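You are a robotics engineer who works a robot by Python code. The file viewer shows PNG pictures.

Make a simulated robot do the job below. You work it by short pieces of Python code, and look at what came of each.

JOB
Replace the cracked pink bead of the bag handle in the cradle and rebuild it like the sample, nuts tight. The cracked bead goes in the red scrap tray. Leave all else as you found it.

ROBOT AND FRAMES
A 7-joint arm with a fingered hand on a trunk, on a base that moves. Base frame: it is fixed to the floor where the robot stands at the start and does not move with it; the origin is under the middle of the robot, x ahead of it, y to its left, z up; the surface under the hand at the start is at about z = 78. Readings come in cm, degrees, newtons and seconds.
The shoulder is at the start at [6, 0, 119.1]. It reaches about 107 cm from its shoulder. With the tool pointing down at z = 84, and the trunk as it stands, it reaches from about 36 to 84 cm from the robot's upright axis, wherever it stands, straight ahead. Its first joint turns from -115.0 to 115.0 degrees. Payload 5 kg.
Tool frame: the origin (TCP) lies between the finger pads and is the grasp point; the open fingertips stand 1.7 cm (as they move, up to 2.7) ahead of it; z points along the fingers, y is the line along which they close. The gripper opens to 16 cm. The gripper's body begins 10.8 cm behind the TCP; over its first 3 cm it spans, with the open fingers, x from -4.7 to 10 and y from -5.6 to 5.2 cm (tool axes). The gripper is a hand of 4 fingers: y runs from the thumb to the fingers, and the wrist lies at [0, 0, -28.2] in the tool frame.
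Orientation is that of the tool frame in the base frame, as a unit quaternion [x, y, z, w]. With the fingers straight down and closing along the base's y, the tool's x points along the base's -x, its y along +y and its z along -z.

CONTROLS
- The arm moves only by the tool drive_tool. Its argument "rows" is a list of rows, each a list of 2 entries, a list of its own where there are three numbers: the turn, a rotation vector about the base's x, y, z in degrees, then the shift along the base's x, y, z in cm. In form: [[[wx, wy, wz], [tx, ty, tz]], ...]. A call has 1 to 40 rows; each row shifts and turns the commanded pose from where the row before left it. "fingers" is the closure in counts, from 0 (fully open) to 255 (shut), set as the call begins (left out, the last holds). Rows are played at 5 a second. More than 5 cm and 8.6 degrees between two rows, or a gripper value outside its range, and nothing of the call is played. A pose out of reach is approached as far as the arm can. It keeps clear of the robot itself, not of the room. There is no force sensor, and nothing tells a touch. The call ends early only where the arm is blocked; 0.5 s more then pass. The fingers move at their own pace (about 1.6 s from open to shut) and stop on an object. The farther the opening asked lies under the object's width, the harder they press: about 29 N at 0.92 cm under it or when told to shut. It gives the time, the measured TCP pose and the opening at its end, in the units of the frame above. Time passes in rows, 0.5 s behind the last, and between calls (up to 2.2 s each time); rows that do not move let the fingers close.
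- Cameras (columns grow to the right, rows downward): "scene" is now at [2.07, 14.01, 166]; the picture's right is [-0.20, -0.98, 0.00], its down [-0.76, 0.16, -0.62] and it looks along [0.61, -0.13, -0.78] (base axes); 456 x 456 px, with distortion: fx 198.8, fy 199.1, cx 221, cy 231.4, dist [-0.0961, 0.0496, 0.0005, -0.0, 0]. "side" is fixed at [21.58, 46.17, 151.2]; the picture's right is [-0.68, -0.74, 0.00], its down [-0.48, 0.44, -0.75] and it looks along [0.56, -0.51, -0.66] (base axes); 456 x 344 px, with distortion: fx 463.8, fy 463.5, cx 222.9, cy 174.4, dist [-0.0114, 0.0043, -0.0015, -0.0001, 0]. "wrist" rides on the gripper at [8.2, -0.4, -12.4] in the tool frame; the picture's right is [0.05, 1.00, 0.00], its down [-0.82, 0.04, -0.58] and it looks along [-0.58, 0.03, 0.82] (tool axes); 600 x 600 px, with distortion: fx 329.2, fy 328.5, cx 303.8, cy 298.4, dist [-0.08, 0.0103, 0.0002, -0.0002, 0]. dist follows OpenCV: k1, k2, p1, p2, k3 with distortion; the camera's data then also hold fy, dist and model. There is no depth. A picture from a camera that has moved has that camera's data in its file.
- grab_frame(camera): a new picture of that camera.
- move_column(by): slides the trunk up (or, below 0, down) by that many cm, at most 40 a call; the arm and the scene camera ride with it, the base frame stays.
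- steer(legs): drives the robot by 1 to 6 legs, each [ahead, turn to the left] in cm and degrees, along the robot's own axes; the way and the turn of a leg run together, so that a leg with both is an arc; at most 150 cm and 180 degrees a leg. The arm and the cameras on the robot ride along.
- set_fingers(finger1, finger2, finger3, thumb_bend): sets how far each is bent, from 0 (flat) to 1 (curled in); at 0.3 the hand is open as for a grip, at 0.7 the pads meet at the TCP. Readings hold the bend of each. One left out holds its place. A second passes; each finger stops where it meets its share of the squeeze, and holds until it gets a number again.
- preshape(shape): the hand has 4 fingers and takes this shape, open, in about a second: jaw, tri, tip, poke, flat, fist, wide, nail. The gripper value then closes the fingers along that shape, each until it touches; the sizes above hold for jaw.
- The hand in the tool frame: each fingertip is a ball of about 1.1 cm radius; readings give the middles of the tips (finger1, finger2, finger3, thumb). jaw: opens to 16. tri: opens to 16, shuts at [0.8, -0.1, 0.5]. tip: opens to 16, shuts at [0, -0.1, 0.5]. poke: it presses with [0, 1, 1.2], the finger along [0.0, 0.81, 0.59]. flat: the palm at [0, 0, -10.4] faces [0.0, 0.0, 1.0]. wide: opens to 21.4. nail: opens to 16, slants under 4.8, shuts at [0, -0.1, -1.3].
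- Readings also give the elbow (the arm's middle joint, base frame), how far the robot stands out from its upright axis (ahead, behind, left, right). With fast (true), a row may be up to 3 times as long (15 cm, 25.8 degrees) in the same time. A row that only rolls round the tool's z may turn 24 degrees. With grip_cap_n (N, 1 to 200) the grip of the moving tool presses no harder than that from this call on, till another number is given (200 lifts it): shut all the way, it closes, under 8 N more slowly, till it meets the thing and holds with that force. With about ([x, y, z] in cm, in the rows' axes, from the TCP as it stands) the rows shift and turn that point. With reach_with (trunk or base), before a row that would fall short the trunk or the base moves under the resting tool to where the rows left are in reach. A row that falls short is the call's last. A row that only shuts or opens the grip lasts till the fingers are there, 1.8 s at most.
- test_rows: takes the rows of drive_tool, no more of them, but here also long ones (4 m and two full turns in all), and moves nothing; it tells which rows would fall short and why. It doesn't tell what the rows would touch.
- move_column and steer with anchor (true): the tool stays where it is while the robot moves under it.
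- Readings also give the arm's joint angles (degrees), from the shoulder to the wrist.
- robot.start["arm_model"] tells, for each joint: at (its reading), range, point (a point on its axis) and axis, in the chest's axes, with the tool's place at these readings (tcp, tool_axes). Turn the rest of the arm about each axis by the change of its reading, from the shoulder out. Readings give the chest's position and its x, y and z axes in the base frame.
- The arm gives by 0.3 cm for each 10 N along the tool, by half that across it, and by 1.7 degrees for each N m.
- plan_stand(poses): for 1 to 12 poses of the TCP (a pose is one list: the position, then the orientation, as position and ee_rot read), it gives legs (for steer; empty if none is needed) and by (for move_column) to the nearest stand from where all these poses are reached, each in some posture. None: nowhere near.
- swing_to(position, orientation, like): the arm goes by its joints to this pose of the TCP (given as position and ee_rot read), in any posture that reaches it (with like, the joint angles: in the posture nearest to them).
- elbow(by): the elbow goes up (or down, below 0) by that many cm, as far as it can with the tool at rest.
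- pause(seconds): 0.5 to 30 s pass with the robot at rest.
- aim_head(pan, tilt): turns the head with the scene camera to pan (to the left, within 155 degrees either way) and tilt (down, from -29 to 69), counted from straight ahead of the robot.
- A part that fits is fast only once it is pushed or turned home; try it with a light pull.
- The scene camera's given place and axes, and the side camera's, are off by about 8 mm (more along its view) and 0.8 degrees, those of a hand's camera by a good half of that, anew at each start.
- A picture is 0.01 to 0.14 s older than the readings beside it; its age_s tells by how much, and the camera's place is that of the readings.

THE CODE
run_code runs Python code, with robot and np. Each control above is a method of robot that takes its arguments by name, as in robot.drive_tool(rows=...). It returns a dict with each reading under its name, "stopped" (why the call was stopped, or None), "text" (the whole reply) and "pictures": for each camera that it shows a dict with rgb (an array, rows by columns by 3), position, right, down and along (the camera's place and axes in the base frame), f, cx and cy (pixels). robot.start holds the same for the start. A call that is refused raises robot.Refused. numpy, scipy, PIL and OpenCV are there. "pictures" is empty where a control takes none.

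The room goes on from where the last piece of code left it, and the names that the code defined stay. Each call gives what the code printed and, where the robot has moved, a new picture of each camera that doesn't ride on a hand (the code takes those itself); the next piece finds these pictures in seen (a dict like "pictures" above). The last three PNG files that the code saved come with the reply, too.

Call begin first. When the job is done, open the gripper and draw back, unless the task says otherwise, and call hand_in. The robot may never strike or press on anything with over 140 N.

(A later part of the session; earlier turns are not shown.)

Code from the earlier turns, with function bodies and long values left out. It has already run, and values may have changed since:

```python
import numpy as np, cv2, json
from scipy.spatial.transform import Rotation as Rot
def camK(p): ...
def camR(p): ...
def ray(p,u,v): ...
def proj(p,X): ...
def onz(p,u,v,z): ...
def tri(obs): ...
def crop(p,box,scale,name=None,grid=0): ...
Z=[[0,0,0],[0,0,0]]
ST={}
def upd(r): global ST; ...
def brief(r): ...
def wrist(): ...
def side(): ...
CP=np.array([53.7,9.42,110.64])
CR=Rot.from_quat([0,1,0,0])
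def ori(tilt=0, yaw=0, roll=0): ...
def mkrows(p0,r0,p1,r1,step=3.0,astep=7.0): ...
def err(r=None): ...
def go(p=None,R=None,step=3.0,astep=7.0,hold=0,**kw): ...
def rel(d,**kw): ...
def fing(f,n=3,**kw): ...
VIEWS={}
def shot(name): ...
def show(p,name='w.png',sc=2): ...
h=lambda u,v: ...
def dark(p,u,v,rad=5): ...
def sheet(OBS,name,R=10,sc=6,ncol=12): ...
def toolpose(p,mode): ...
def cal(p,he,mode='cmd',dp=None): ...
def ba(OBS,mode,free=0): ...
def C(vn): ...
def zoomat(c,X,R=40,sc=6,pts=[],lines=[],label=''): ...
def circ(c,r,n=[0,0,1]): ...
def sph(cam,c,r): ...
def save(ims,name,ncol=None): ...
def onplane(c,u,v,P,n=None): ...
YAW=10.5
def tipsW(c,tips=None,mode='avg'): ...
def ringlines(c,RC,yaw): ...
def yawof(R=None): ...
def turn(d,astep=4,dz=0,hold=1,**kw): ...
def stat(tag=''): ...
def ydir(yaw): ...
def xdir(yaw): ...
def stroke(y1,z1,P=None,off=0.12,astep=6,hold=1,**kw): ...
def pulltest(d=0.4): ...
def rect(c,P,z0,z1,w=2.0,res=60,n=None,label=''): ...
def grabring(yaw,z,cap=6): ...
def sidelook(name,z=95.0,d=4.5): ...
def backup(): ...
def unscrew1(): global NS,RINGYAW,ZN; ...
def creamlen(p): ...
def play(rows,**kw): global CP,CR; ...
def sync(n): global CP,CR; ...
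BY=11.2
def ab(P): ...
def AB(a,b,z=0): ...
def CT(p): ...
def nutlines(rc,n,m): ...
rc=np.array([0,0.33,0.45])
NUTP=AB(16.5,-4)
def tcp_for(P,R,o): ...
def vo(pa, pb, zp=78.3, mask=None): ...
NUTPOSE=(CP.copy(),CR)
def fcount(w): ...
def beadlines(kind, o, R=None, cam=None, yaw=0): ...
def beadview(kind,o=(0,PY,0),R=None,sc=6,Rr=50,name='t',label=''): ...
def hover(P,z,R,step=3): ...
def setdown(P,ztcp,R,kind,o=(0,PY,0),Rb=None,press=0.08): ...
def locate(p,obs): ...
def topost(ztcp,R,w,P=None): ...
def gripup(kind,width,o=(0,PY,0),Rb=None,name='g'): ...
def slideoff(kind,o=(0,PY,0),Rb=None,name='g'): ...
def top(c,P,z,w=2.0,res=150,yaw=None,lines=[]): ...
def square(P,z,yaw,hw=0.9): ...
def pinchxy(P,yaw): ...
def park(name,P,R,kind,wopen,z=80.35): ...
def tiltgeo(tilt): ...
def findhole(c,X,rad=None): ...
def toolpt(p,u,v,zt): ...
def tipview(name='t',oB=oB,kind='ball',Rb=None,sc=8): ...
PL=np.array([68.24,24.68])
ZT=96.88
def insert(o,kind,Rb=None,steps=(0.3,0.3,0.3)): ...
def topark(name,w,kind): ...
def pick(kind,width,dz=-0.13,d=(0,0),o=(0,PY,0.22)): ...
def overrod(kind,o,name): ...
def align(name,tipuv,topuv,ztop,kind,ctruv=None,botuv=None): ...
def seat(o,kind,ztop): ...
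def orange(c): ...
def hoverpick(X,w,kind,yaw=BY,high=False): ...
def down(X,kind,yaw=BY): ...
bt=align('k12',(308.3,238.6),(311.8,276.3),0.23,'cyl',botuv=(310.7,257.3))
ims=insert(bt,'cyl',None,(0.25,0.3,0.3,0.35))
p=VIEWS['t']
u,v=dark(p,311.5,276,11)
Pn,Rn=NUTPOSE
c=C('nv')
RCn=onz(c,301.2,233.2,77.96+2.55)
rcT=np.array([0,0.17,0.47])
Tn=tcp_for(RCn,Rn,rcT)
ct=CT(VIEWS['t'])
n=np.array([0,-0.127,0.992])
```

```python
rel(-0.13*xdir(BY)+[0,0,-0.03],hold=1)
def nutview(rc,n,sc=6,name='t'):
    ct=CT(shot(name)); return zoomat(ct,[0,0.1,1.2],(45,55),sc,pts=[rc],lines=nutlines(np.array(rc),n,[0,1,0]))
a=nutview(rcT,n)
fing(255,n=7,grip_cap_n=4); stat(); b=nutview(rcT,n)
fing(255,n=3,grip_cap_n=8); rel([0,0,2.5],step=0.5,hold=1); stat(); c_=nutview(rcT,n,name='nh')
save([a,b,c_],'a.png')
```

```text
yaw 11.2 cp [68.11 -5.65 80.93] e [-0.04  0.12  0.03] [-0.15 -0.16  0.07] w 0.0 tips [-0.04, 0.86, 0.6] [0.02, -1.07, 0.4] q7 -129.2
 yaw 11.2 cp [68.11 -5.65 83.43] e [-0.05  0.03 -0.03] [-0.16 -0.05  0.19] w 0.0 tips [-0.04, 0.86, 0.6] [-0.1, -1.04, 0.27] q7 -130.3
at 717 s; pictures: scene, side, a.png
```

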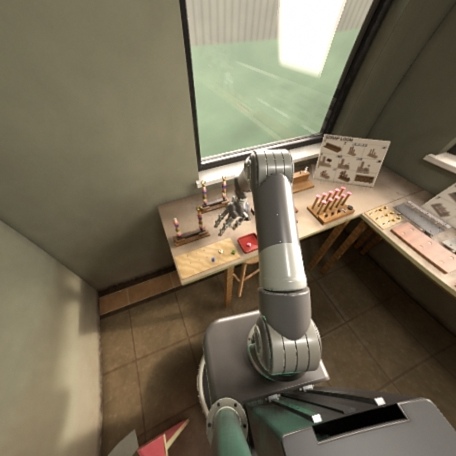

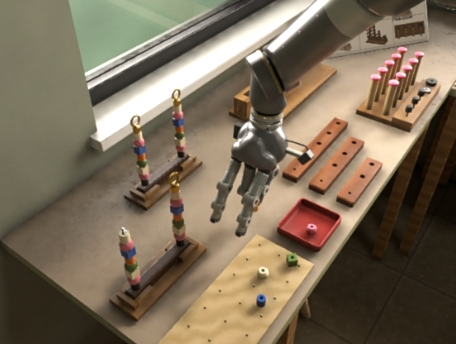

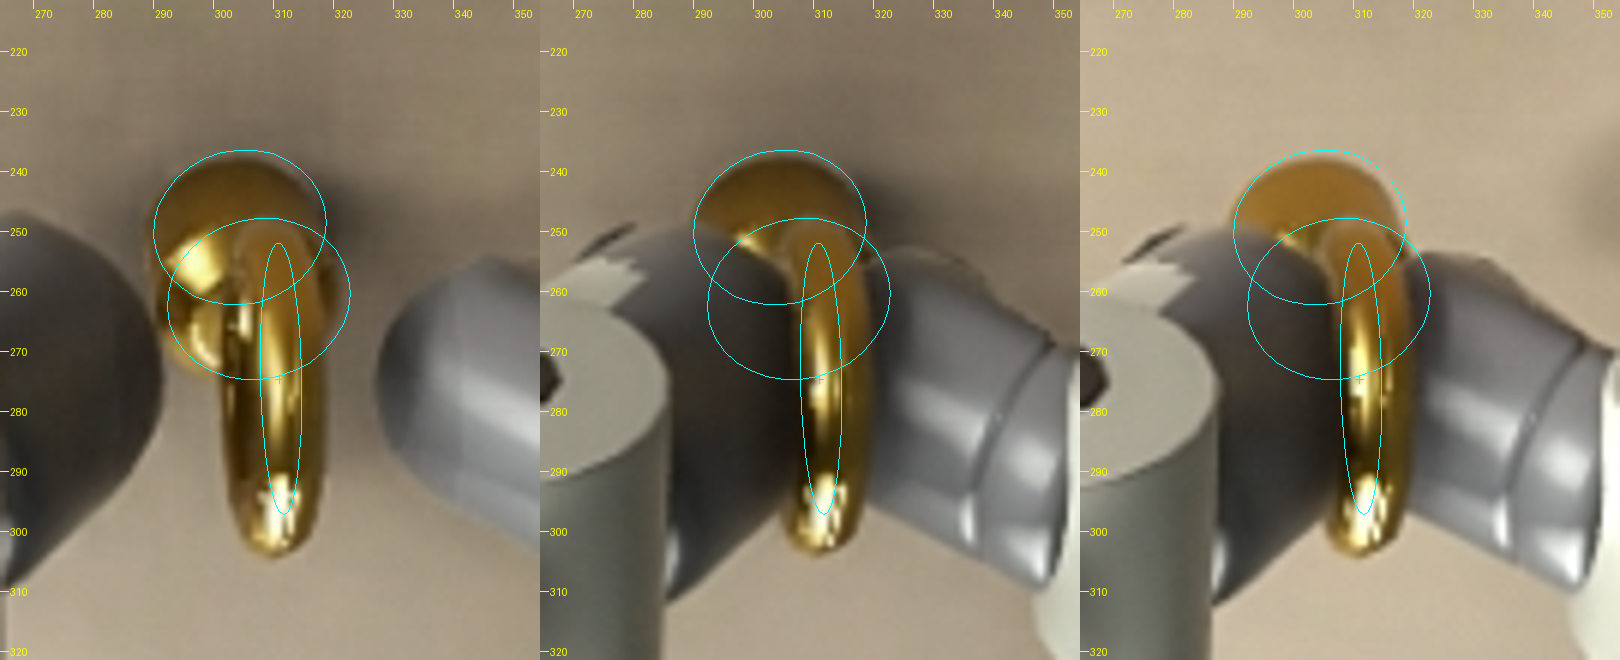

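```python
ROLL=-9.2
def orin(yaw,roll=None): return ori(0,yaw)*Rot.from_euler('x',ROLL if roll is None else roll,degrees=True)
nb=np.array([-0.03,-0.19,2.99]); rcT=np.array([-0.03,0.22,0.47]); n=(nb-rcT)/np.linalg.norm(nb-rcT)
go([CP[0],CP[1],106.5],step=3); go([63,12,106.5],orin(40),step=2.5,astep=6)
Tq=tcp_for([*PL,ZT+1.9],orin(72),nb); go([Tq[0],Tq[1],105],orin(72),step=2.5,astep=6); go(Tq,step=0.6,hold=2); stat(); print(ST['joint angles'])
def nuttip(name='t',sc=8):
    p=shot(name); ct=CT(p); t,Rt=toolpose(p,'avg'); tip=Rt.inv().apply(np.array([PL[0],PL[1],ZT])-t)
    return zoomat(ct,[0,-0.1,2.8],(40,55),sc,pts=[nb,tip],lines=nutlines(rcT,n,[0,1,0])[:2]+[circ(tip,0.22,n)])
save([nuttip('s1')],'a.png'); show(VIEWS['s1'],'b.png',1.5)
```

```text
yaw 72.0 cp [ 68.51  24.56 101.76] e [-0.06 -0.01 -0.16] [ 0.18 -0.03  0.02] w 0.0 tips [-0.01, 0.69, 0.66] [-0.1, -1.04, 0.27] q7 -166.2
[-12.4, 51.9, 13.1, 60.2, -31.2, 90.5, -166.2]
at 724 s; pictures: scene, side, a.png, b.png
```

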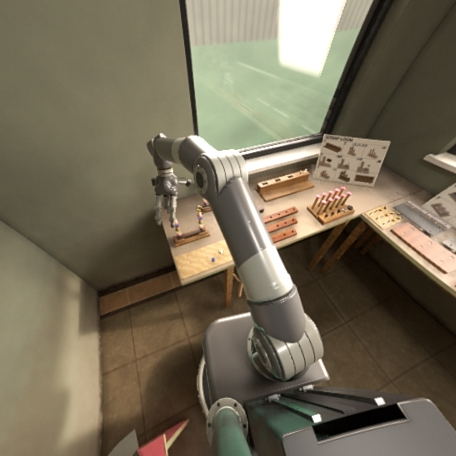

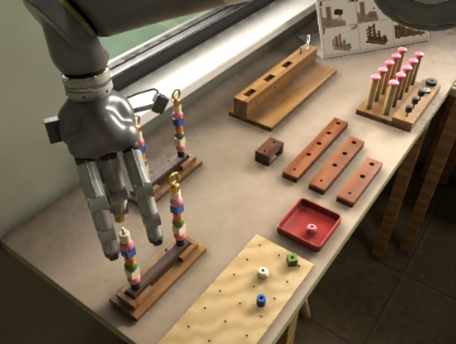

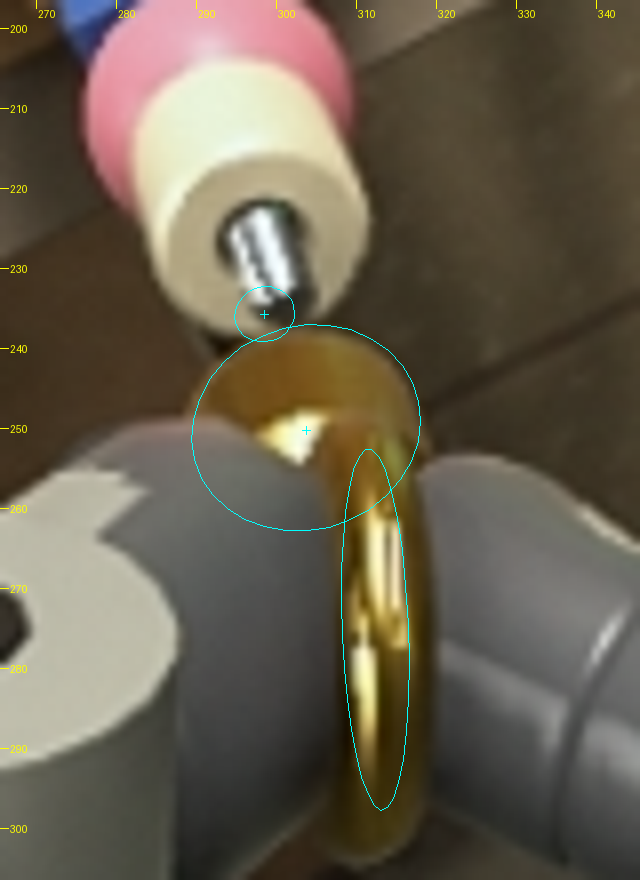

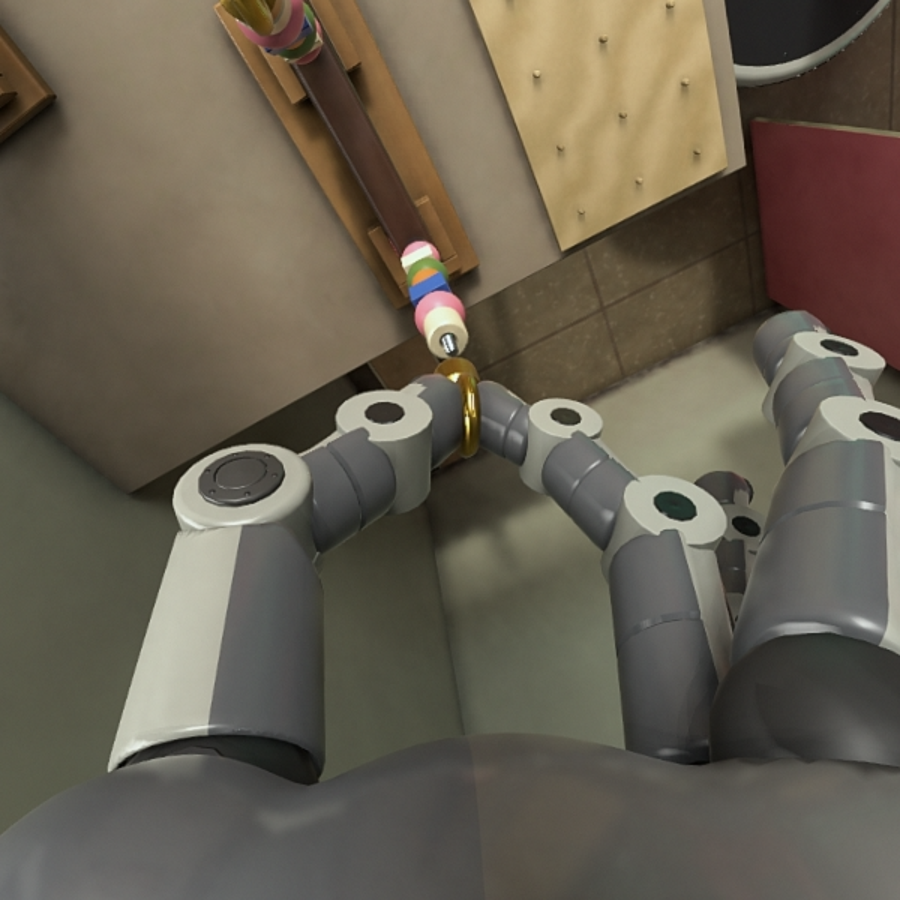

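```python
p=VIEWS['s1']; c=C('s1'); t,Rt=toolpose(p,'avg')
tipw=onz(c,300.7,234.3,ZT); nbw=t+Rt.apply(nb); d=tipw-nbw; print(tipw,nbw,d)
rel([d[0],d[1],d[2]+0.3],step=0.4,hold=1); stat()
save([nuttip('s2')],'a.png')
```

```text
[68.1  24.63 96.88] [68.21 24.68 98.7 ] [-0.12 -0.05 -1.82]
 yaw 72.0 cp [ 68.39  24.51 100.24] e [0.1  0.11 0.  ] [ 0.18 -0.03  0.02] w 0.0 tips [-0.01, 0.69, 0.66] [-0.1, -1.04, 0.27] q7 -165.3
at 726 s; pictures: scene, side, a.png
```

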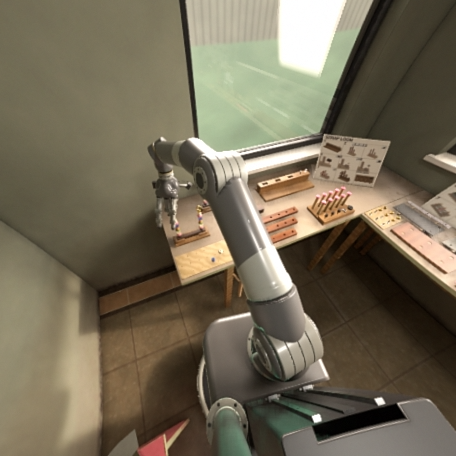

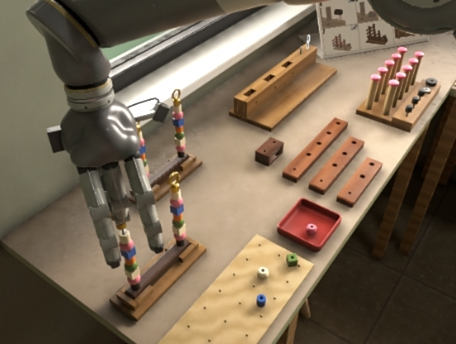

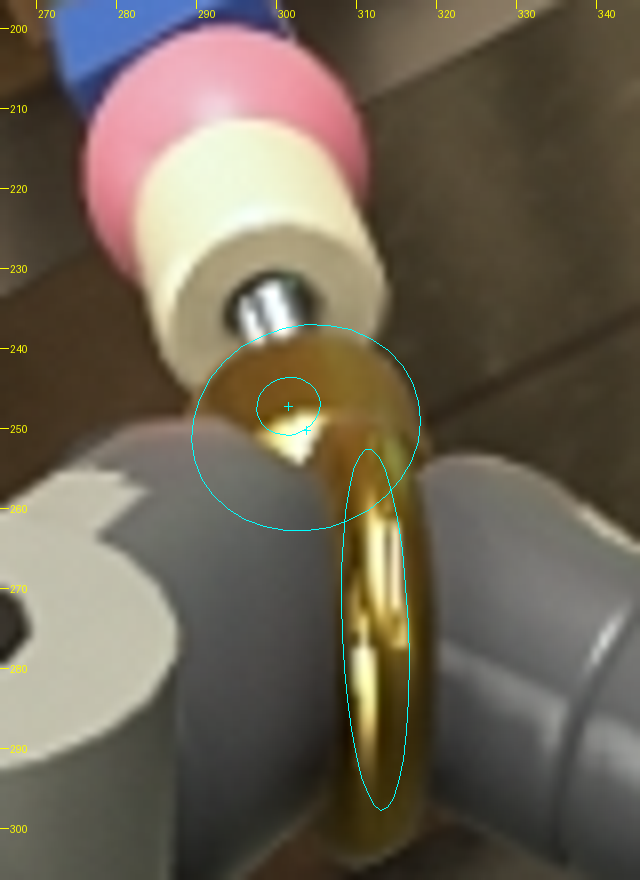

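```python
for k,uv in [('s1',(298.0,226.2)),('s2',(299.5,235.8))]:
    c=C(k); t,Rt=toolpose(VIEWS[k],'avg'); hw=onz(c,*uv,95.72); print(k,hw,hw-(t+Rt.apply(nb)))
```

```text
s1 [68.09 24.63 95.72] [-0.12 -0.05 -2.98]
s2 [68.15 24.56 95.72] [-0.02 -0.13 -1.54]
at 726 s; pictures: none, as the robot has not moved
```

```python
rel([-0.02,-0.1,-0.1],hold=1); ims=[nuttip('t',5)]; stat()
for i in range(5):
    rel([0,0,-0.25],hold=1); stat(); ims.append(nuttip('t',5))
    if err()[0][2]>0.25: break
save(ims,'a.png',3)
```

```text
yaw 72.0 cp [ 68.37  24.41 100.14] e [ 0.05  0.13 -0.02] [ 0.18 -0.03  0.02] w 0.0 tips [-0.01, 0.69, 0.66] [-0.1, -1.04, 0.27] q7 -165.2
 yaw 72.0 cp [68.37 24.41 99.89] e [-0.01  0.13  0.04] [0.29 0.03 0.18] w 0.0 tips [-0.01, 0.69, 0.66] [-0.1, -1.04, 0.27] q7 -165.1
 yaw 72.0 cp [68.37 24.41 99.64] e [0.05 0.01 0.07] [0.29 0.03 0.18] w 0.0 tips [-0.01, 0.69, 0.66] [-0.1, -1.04, 0.27] q7 -165.0
 yaw 72.0 cp [68.37 24.41 99.39] e [0.03 0.03 0.04] [0.29 0.03 0.18] w 0.0 tips [-0.01, 0.69, 0.66] [-0.1, -1.04, 0.27] q7 -164.9
 yaw 72.0 cp [68.37 24.41 99.14] e [0.09 0.06 0.06] [0.29 0.03 0.18] w 0.0 tips [-0.01, 0.69, 0.66] [-0.1, -1.04, 0.27] q7 -164.9
 yaw 72.0 cp [68.37 24.41 98.89] e [-0.03  0.23  0.08] [ 0.17 -0.04 -0.04] w 0.0 tips [-0.01, 0.69, 0.66] [-0.1, -1.04, 0.27] q7 -164.7
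at 729 s; pictures: scene, side, a.png
```

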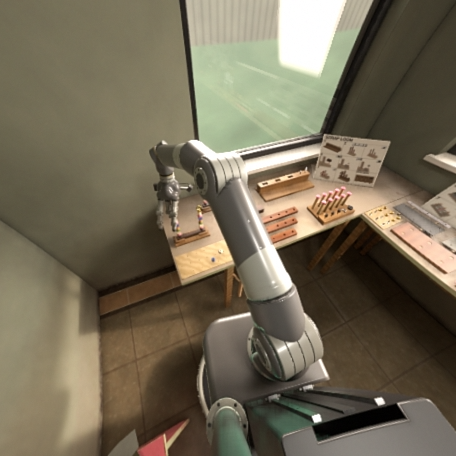

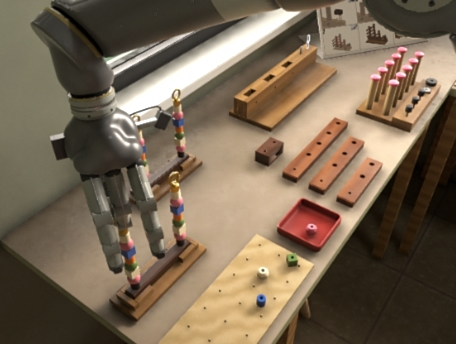

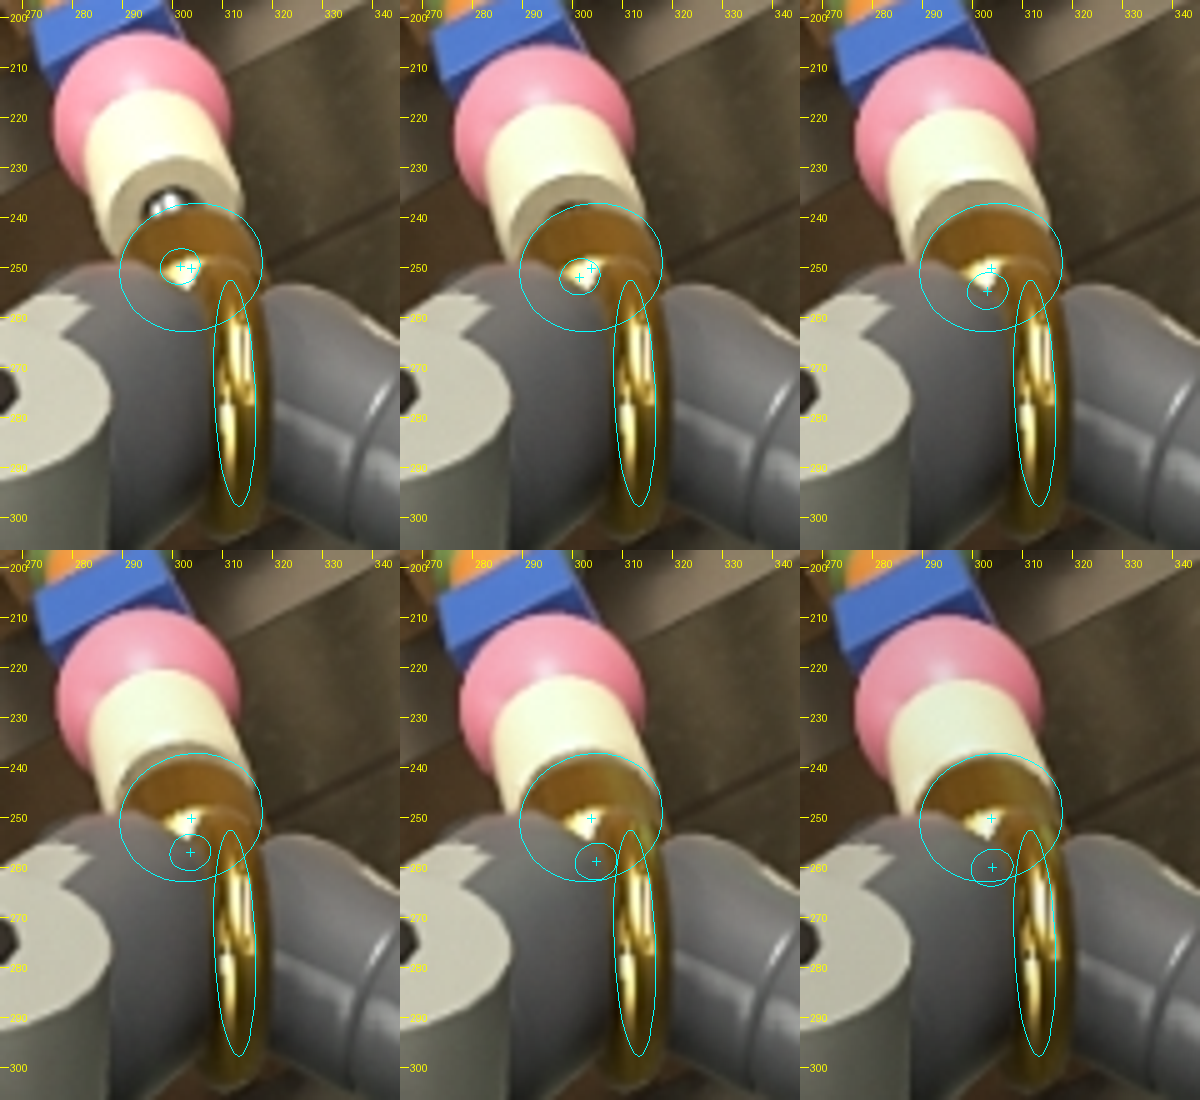

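```python
PC=np.array([68.21,24.55,0])
def yaw2():
    y=yawof(); return y-360 if y>120 else y
def stroke2(y1,zb1,roll1=None,o=None,b=0.1,astep=5,hold=1,**kw):
    # turn about the upright through the tool point o; zb1 = final height of o
    o=nb if o is None else o
    y0=yaw2(); P0=CP+CR.apply(o); r0=(ori(0,y0).inv()*CR).as_euler('xyz',degrees=True)[0]; roll1=r0 if roll1 is None else roll1
    n_=int(max(2,np.ceil(abs(y1-y0)/astep))); rows=[]; p=CP.copy(); R=CR
    d0=P0-(PC+b*ydir(y0)); d0[2]=0
    for i in range(1,n_+1):
        s=i/n_; y=y0+(y1-y0)*s; Rn_=orin(y,r0+(roll1-r0)*s)
        q=PC+b*ydir(y)+d0*max(0,1-2*s)+[0,0,P0[2]+(zb1-P0[2])*s]-Rn_.apply(o)
        rows.append([(Rn_*R.inv()).as_rotvec(degrees=True).tolist(),(q-p).tolist()]); p=q; R=Rn_
    return play(rows+[Z]*hold,**kw)
print(CP+CR.apply(nb))
ims=[]
for y,z in [(30,95.86),(-15,95.85),(-65,95.84),(-115,95.83)]:
    stroke2(y,z); stat(); ims.append(nuttip('t',5))
save(ims,'a.png')
```

```text
[68.1  24.53 95.91]
 yaw 30.0 cp [68.28 24.37 98.84] e [-0.01  0.08  0.02] [ 0.11 -0.19  0.09] w 0.0 tips [0.02, 0.78, 0.61] [-0.1, -1.04, 0.27] q7 -124.9
 yaw -15.0 cp [68.13 24.37 98.83] e [0.11 0.05 0.17] [ 0.   -0.4  -0.14] w 0.0 tips [-0.03, 0.64, 0.6] [-0.1, -1.04, 0.27] q7 -80.3
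 yaw -65.0 cp [68.03 24.49 98.82] e [-0.07  0.07  0.18] [-0.09 -0.21  0.16] w 0.0 tips [0.03, 0.69, 0.51] [-0.1, -1.04, 0.27] q7 -30.2
 yaw -115.0 cp [68.05 24.65 98.81] e [ 0.05 -0.11  0.13] [ 0.19 -0.14 -0.06] w 0.0 tips [0.03, 0.69, 0.51] [-0.1, -1.04, 0.27] q7 16.8
at 739 s; pictures: scene, side, a.png
```

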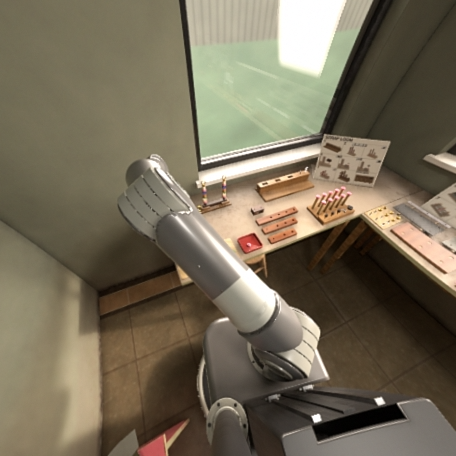

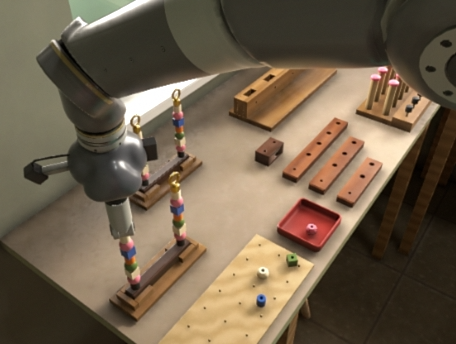

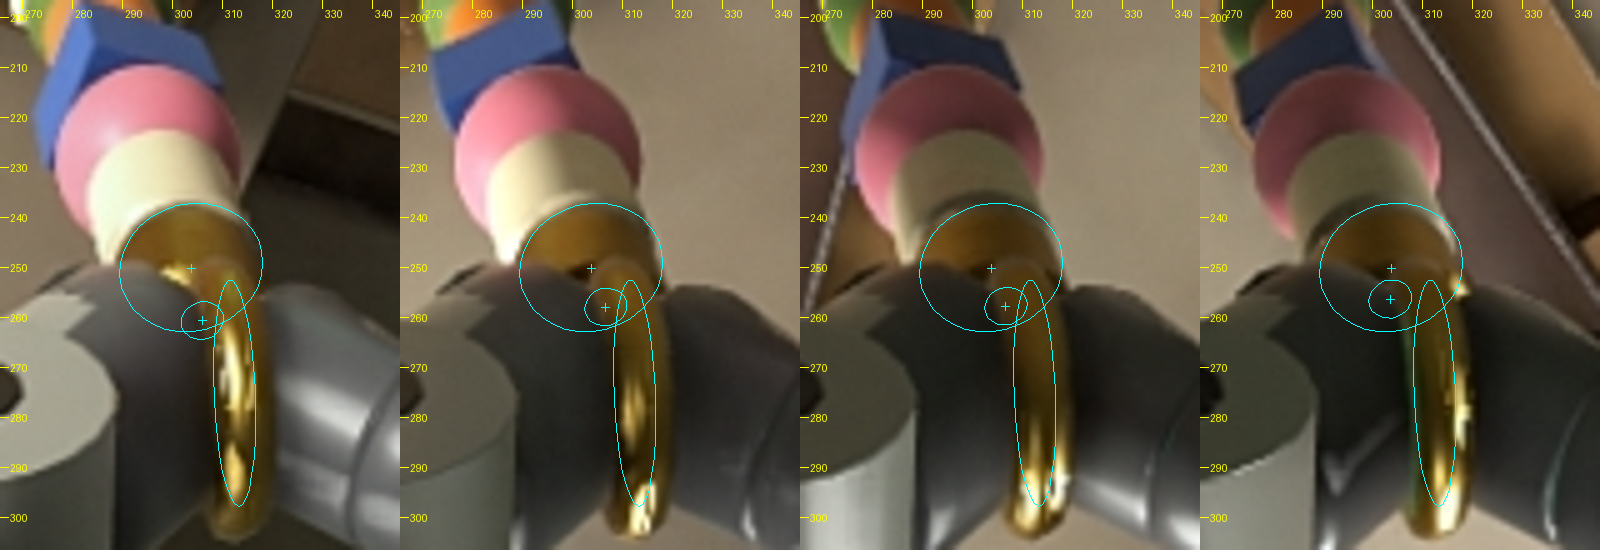

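```python
pulltest(0.55); rel([0,0,-0.5],step=0.2,hold=1); stat()
```

```text
yaw -115.0 cp [68.05 24.65 99.36] e [ 0.04  0.02 -0.12] [0.2  0.02 0.19] w 0.0 tips [-0.02, 0.76, 0.59] [0.0, -1.02, 0.37] q7 16.6
 yaw -115.0 cp [68.05 24.65 98.86] e [-0.04  0.02  0.12] [ 0.27 -0.07  0.2 ] w 0.0 tips [0.0, 0.81, 0.53] [0.0, -1.02, 0.37] q7 16.7
at 742 s; pictures: scene, side, a.png
```

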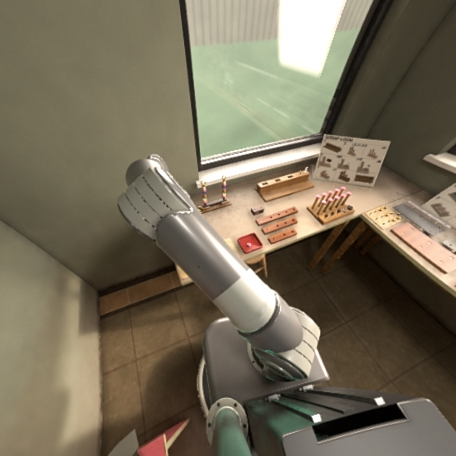

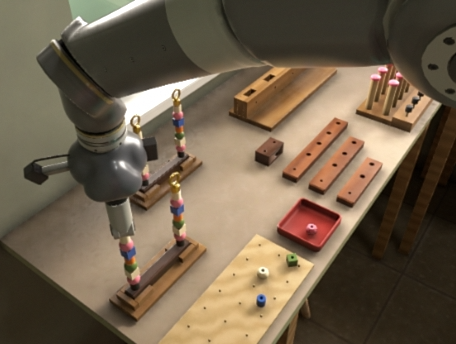

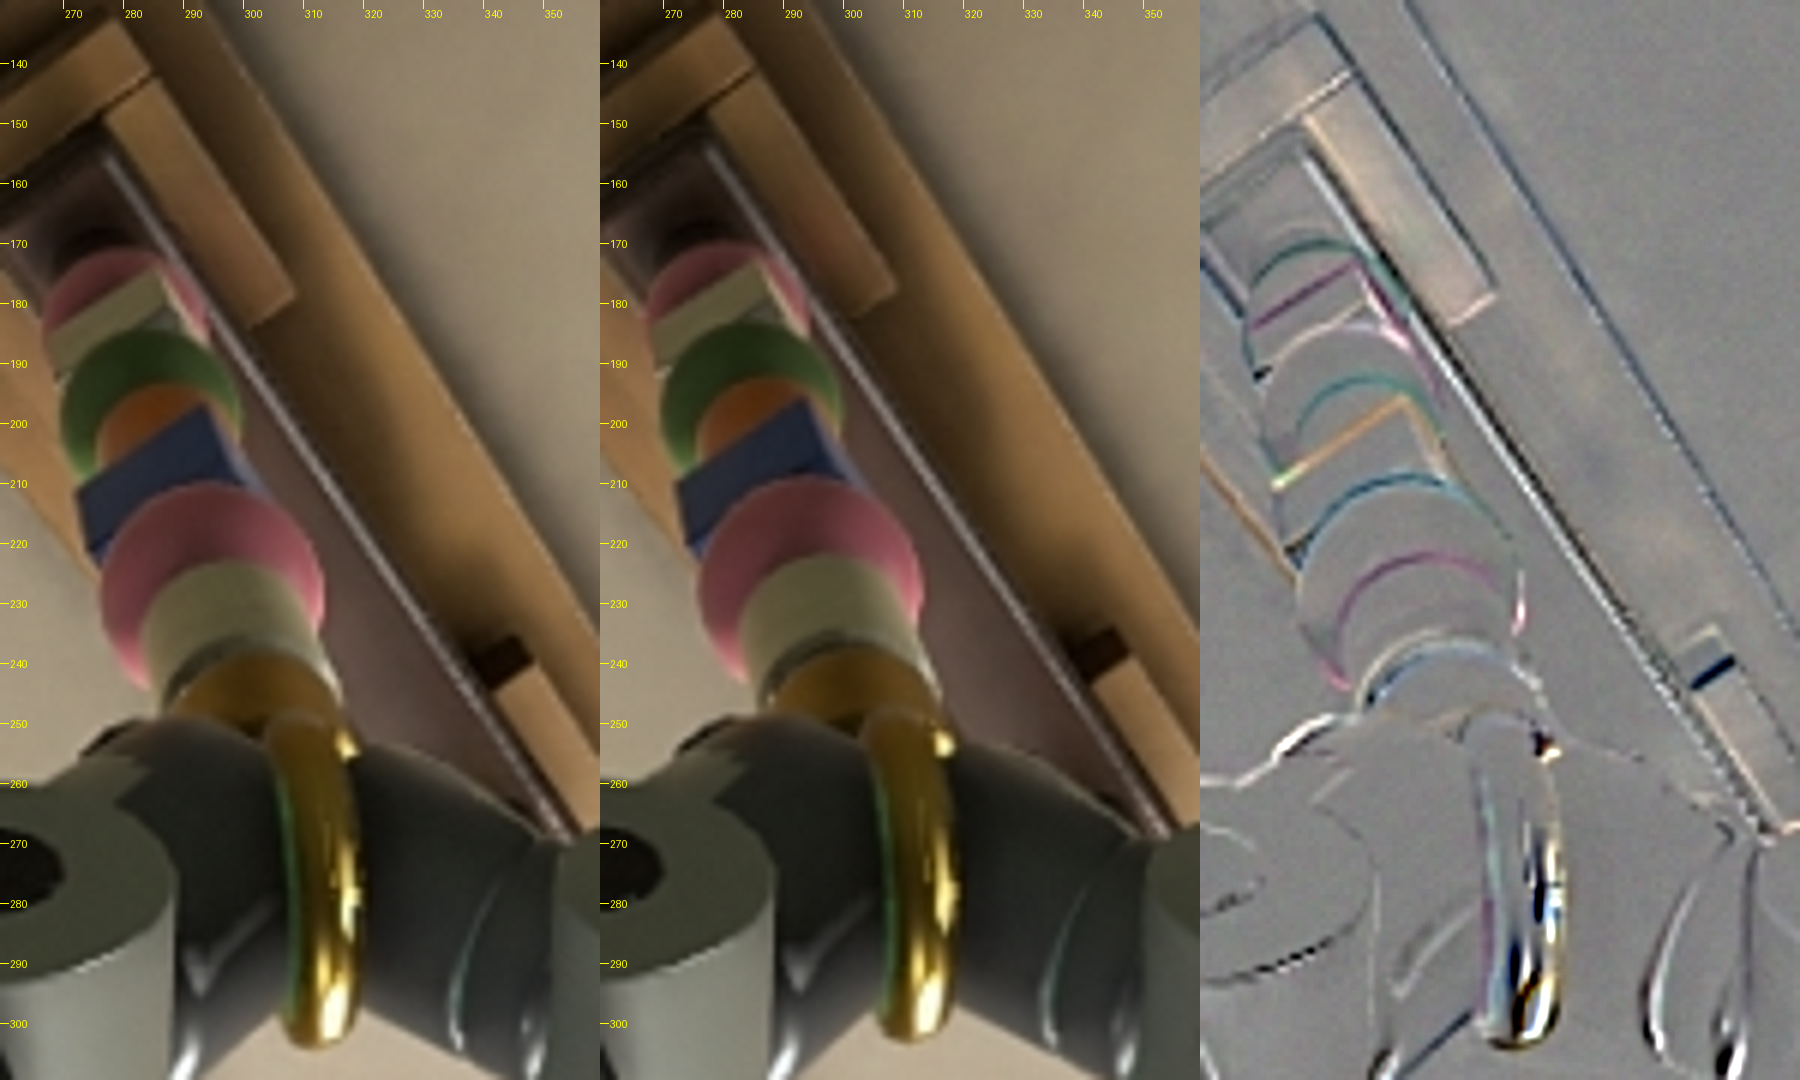

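```python
ROLL=-8.0; rcT=np.array([0,0.2,0.47]); ZR=98.5; NSC=1
def regrab(yaw,zr,cap=6):
    fing(fcount(3.6),n=4); rel([0,0,3.2],step=1.6)
    y0=yaw2(); zc=(CP+CR.apply(rcT))[2]
    stroke2(yaw,zc,roll1=ROLL,o=rcT,astep=8.2,hold=0)
    Tq=tcp_for(PC+0.1*ydir(yaw)+[0,0,zr],orin(yaw),rcT); go(Tq,orin(yaw),step=1.2,hold=1)
    fing(226,n=2,grip_cap_n=cap); fing(255,n=5,grip_cap_n=cap)
def ringview(label=''):
    return zoomat(CT(shot('t')),[0,0,1.6],(40,55),5,label=label)
ims=[]
for i in range(3):
    regrab(69,ZR); stat('grab'); ims.append(ringview('grab'))
    ZR-=0.04; stroke2(-115,ZR-0.03,o=rcT,astep=6,grip_cap_n=8); NSC+=1; stat(str(NSC)); ims.append(ringview(str(NSC)))
save(ims,'a.png',4)
```

```text
grab yaw 69.0 cp [68.36 24.49 98.94] e [-0.04 -0.01  0.14] [-0.18 -0.05 -0.05] w 0.0 tips [-0.03, 0.86, 0.59] [0.0, -1.09, 0.4] q7 -160.8
2 yaw -115.0 cp [68.06 24.62 98.87] e [0.02 0.13 0.  ] [-0.05  0.03  0.02] w 0.0 tips [0.09, 0.73, 0.64] [-0.14, -1.02, 0.31] q7 14.8
grab yaw 69.0 cp [68.36 24.49 98.9 ] e [-0.07 -0.04  0.05] [ 0.17 -0.36 -0.17] w 0.0 tips [0.01, 0.85, 0.58] [0.0, -0.96, 0.41] q7 -161.5
3 yaw -115.0 cp [68.06 24.62 98.83] e [0.02 0.13 0.04] [-0.13 -0.03 -0.14] w 0.0 tips [-0.02, 0.79, 0.63] [0.02, -0.92, 0.41] q7 14.0
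grab yaw 69.0 cp [68.36 24.49 98.86] e [0.12 0.01 0.07] [ 0.29 -0.13 -0.18] w 0.01 tips [0.04, 0.77, 0.58] [0.01, -1.09, 0.33] q7 -162.5
4 yaw -115.0 cp [68.06 24.62 98.79] e [ 0.12 -0.03  0.05] [ 0.25 -0.03  0.29] w 0.01 tips [0.04, 0.77, 0.58] [0.04, -1.07, 0.39] q7 12.9
at 800 s; pictures: scene, side, a.png
```

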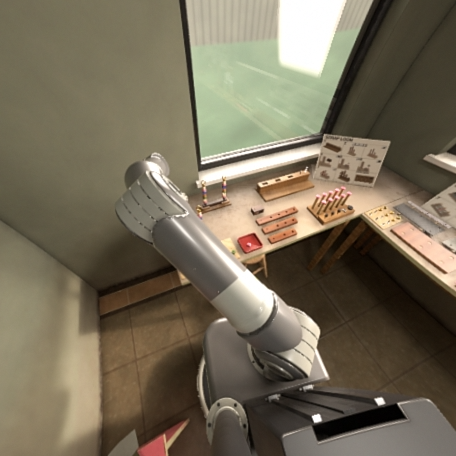

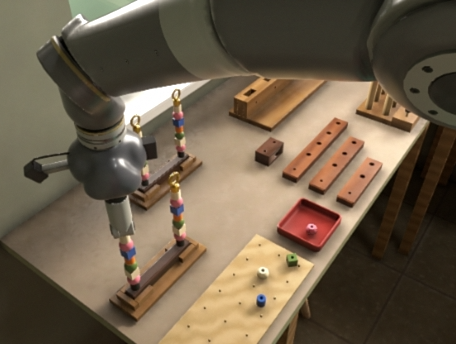

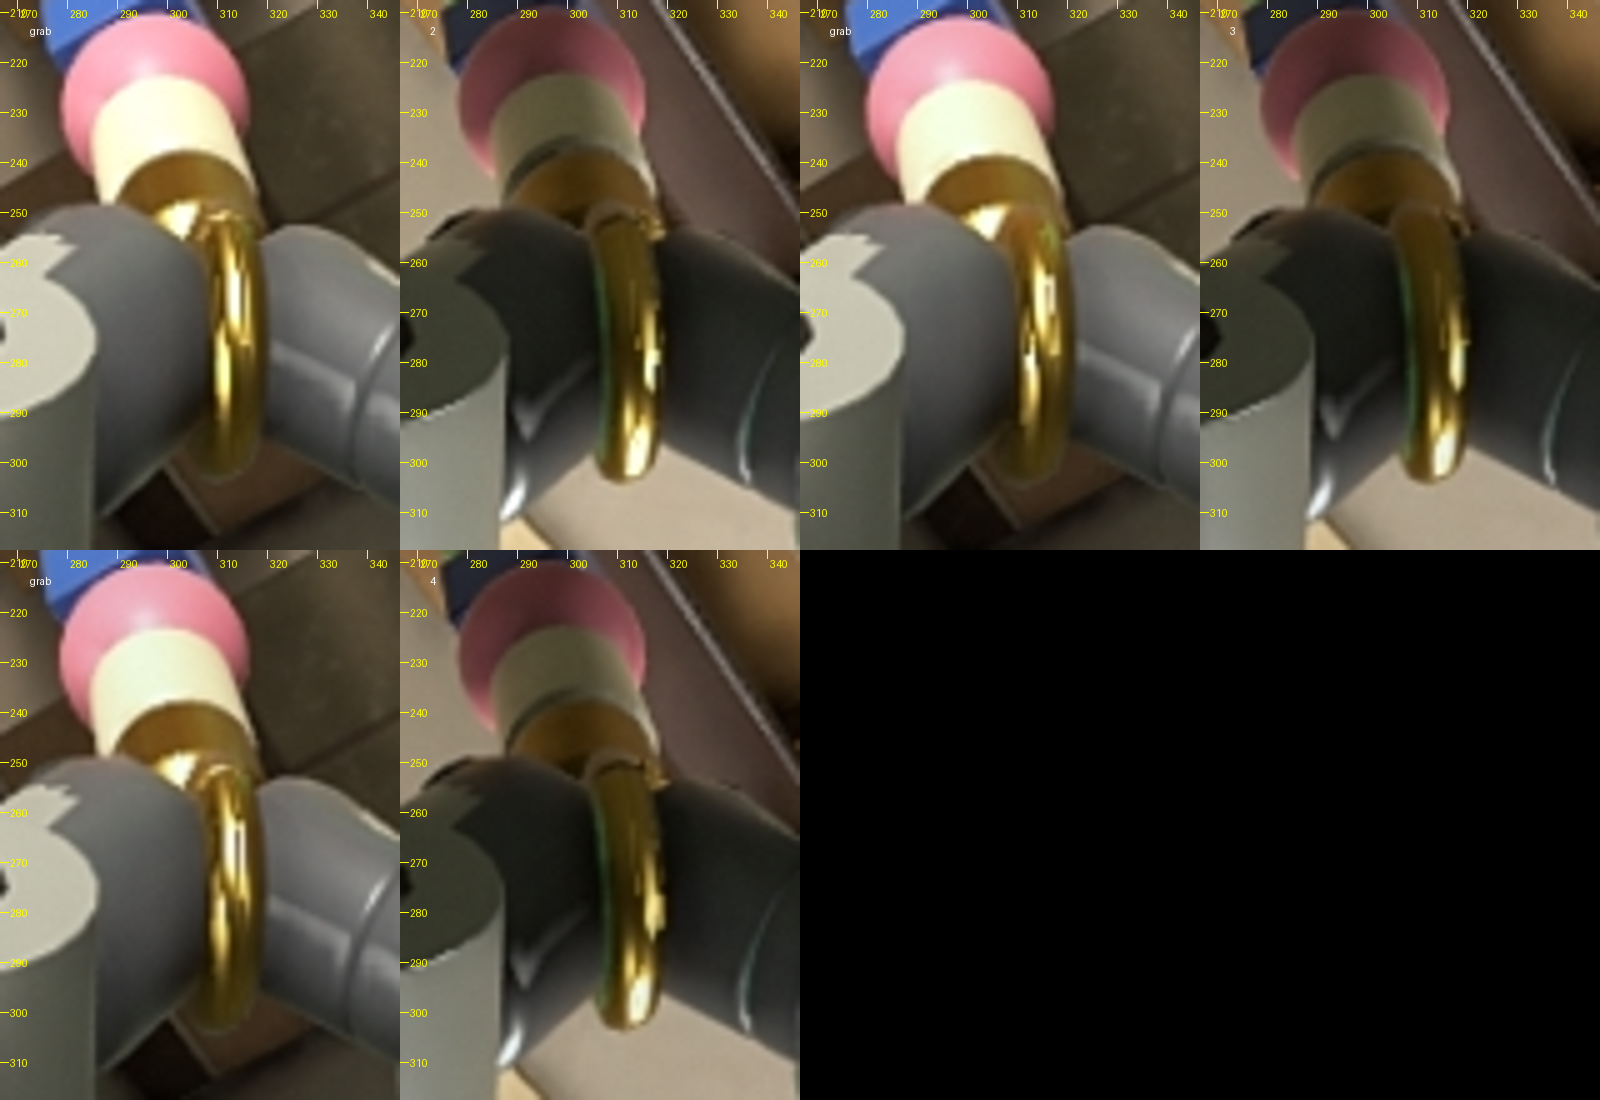

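```python
ims=[]
for i in range(3):
    regrab(69,ZR); stat('grab'); ims.append(ringview('grab'))
    ZR-=0.04; stroke2(-115,ZR-0.03,o=rcT,astep=6,grip_cap_n=8); NSC+=1; stat(str(NSC)); ims.append(ringview(str(NSC)))
    if ST['gripper_width']>0.15 or err()[1][2]>0.6: break
save(ims,'a.png',4)
```

```text
grab yaw 69.0 cp [68.36 24.49 98.82] e [ 0.    0.02 -0.01] [-0.04 -0.24  0.  ] w 0.02 tips [-0.01, 0.92, 0.6] [0.02, -0.92, 0.3] q7 -162.6
5 yaw -115.0 cp [68.06 24.62 98.75] e [-0.02  0.06  0.11] [0.14 0.15 0.03] w 0.02 tips [-0.01, 0.78, 0.51] [0.02, -0.92, 0.3] q7 12.2
grab yaw 69.0 cp [68.36 24.49 98.78] e [-0.03  0.09  0.05] [ 0.07 -0.18  0.25] w 0.0 tips [0.01, 0.75, 0.63] [0.04, -1.05, 0.44] q7 -163.3
6 yaw -115.0 cp [68.06 24.62 98.71] e [0.14 0.03 0.05] [-0.09 -0.12  0.12] w 0.0 tips [-0.05, 0.73, 0.59] [-0.01, -1.01, 0.27] q7 11.0
grab yaw 69.0 cp [68.36 24.49 98.74] e [-0.09 -0.01 -0.01] [ 0.12 -0.26 -0.01] w 0.0 tips [-0.08, 0.93, 0.58] [0.0, -0.96, 0.42] q7 -164.2
7 yaw -115.0 cp [68.06 24.62 98.67] e [-0.04  0.03  0.08] [-0.15 -0.02  0.11] w 0.0 tips [-0.08, 0.93, 0.58] [0.0, -0.96, 0.42] q7 9.7
at 858 s; pictures: scene, side, a.png
```

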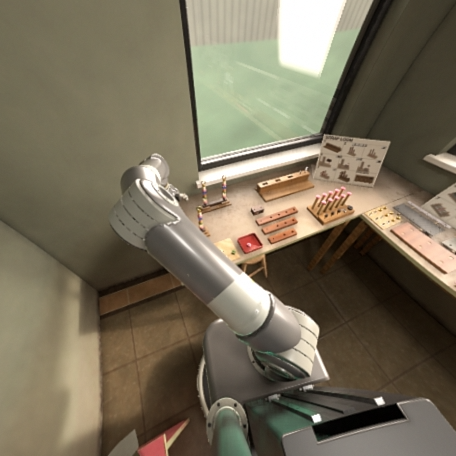

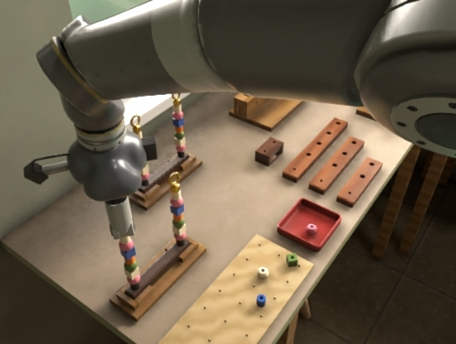

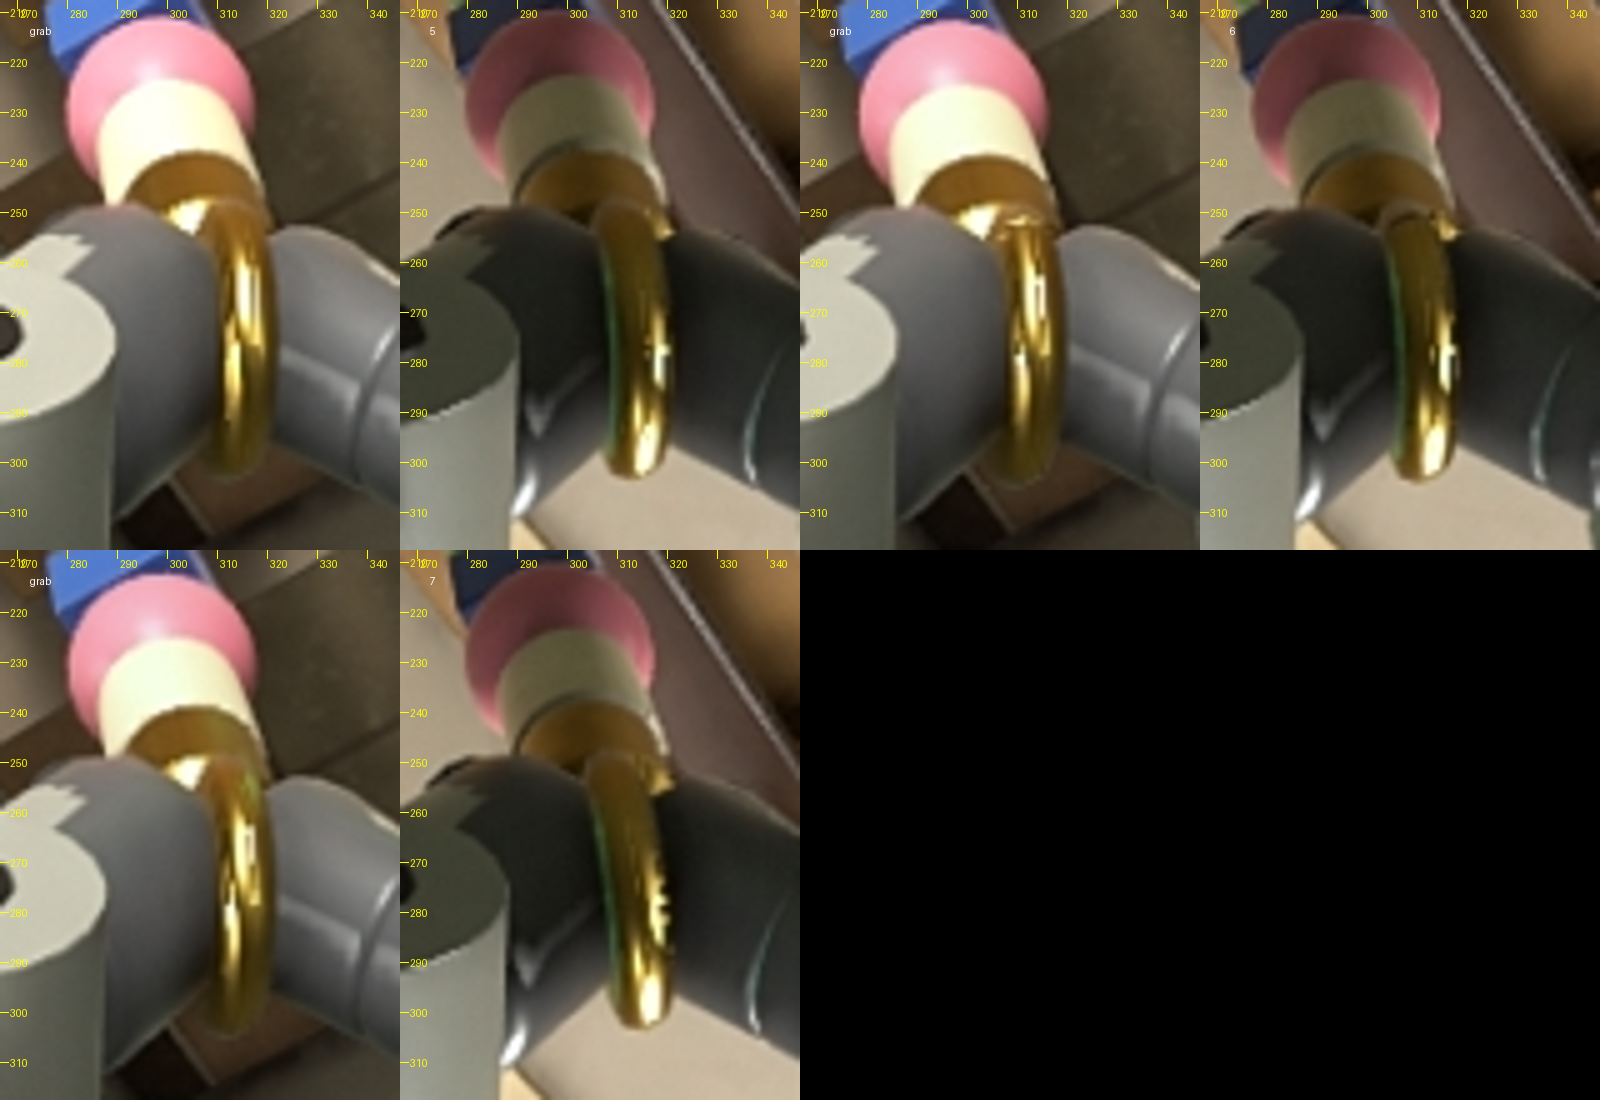

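```python
ims=[]
regrab(73,ZR); stat('grab'); ims.append(ringview('grab'))
for y in (25,-25,-70,-115):
    ZR-=0.01; stroke2(y,ZR-0.02,o=rcT,astep=5,grip_cap_n=15); stat(str(y)); ims.append(ringview(str(y)))
    if ST['gripper_width']>0.15 or err()[1][2]>0.9: break
NSC+=1
save(ims,'a.png',3)
```

```text
grab yaw 73.0 cp [68.37 24.5  98.7 ] e [-0.12  0.1   0.06] [ 0.25 -0.16 -0.06] w 0.01 tips [-0.05, 0.89, 0.58] [0.03, -1.1, 0.4] q7 -168.2
25 yaw 25.0 cp [68.28 24.4  98.67] e [-0.06  0.06  0.08] [0.17 0.25 0.13] w 0.01 tips [0.07, 0.73, 0.64] [0.05, -0.89, 0.29] q7 -123.8
-25 yaw -25.0 cp [68.14 24.4  98.66] e [-0.07  0.13  0.06] [ 0.32 -0.08  0.22] w 0.01 tips [0.07, 0.73, 0.64] [0.05, -0.89, 0.29] q7 -76.3
-70 yaw -70.0 cp [68.06 24.49 98.65] e [-0.01  0.02  0.07] [ 0.07 -0.23  0.58] w 0.01 tips [0.07, 0.73, 0.64] [0.05, -0.89, 0.29] q7 -32.5
-115 yaw -115.0 cp [68.06 24.62 98.64] e [ 0.12 -0.03  0.04] [-0.07 -0.38  0.19] w 0.01 tips [0.07, 0.73, 0.64] [0.05, -0.89, 0.29] q7 9.7
at 880 s; pictures: scene, side, a.png
```

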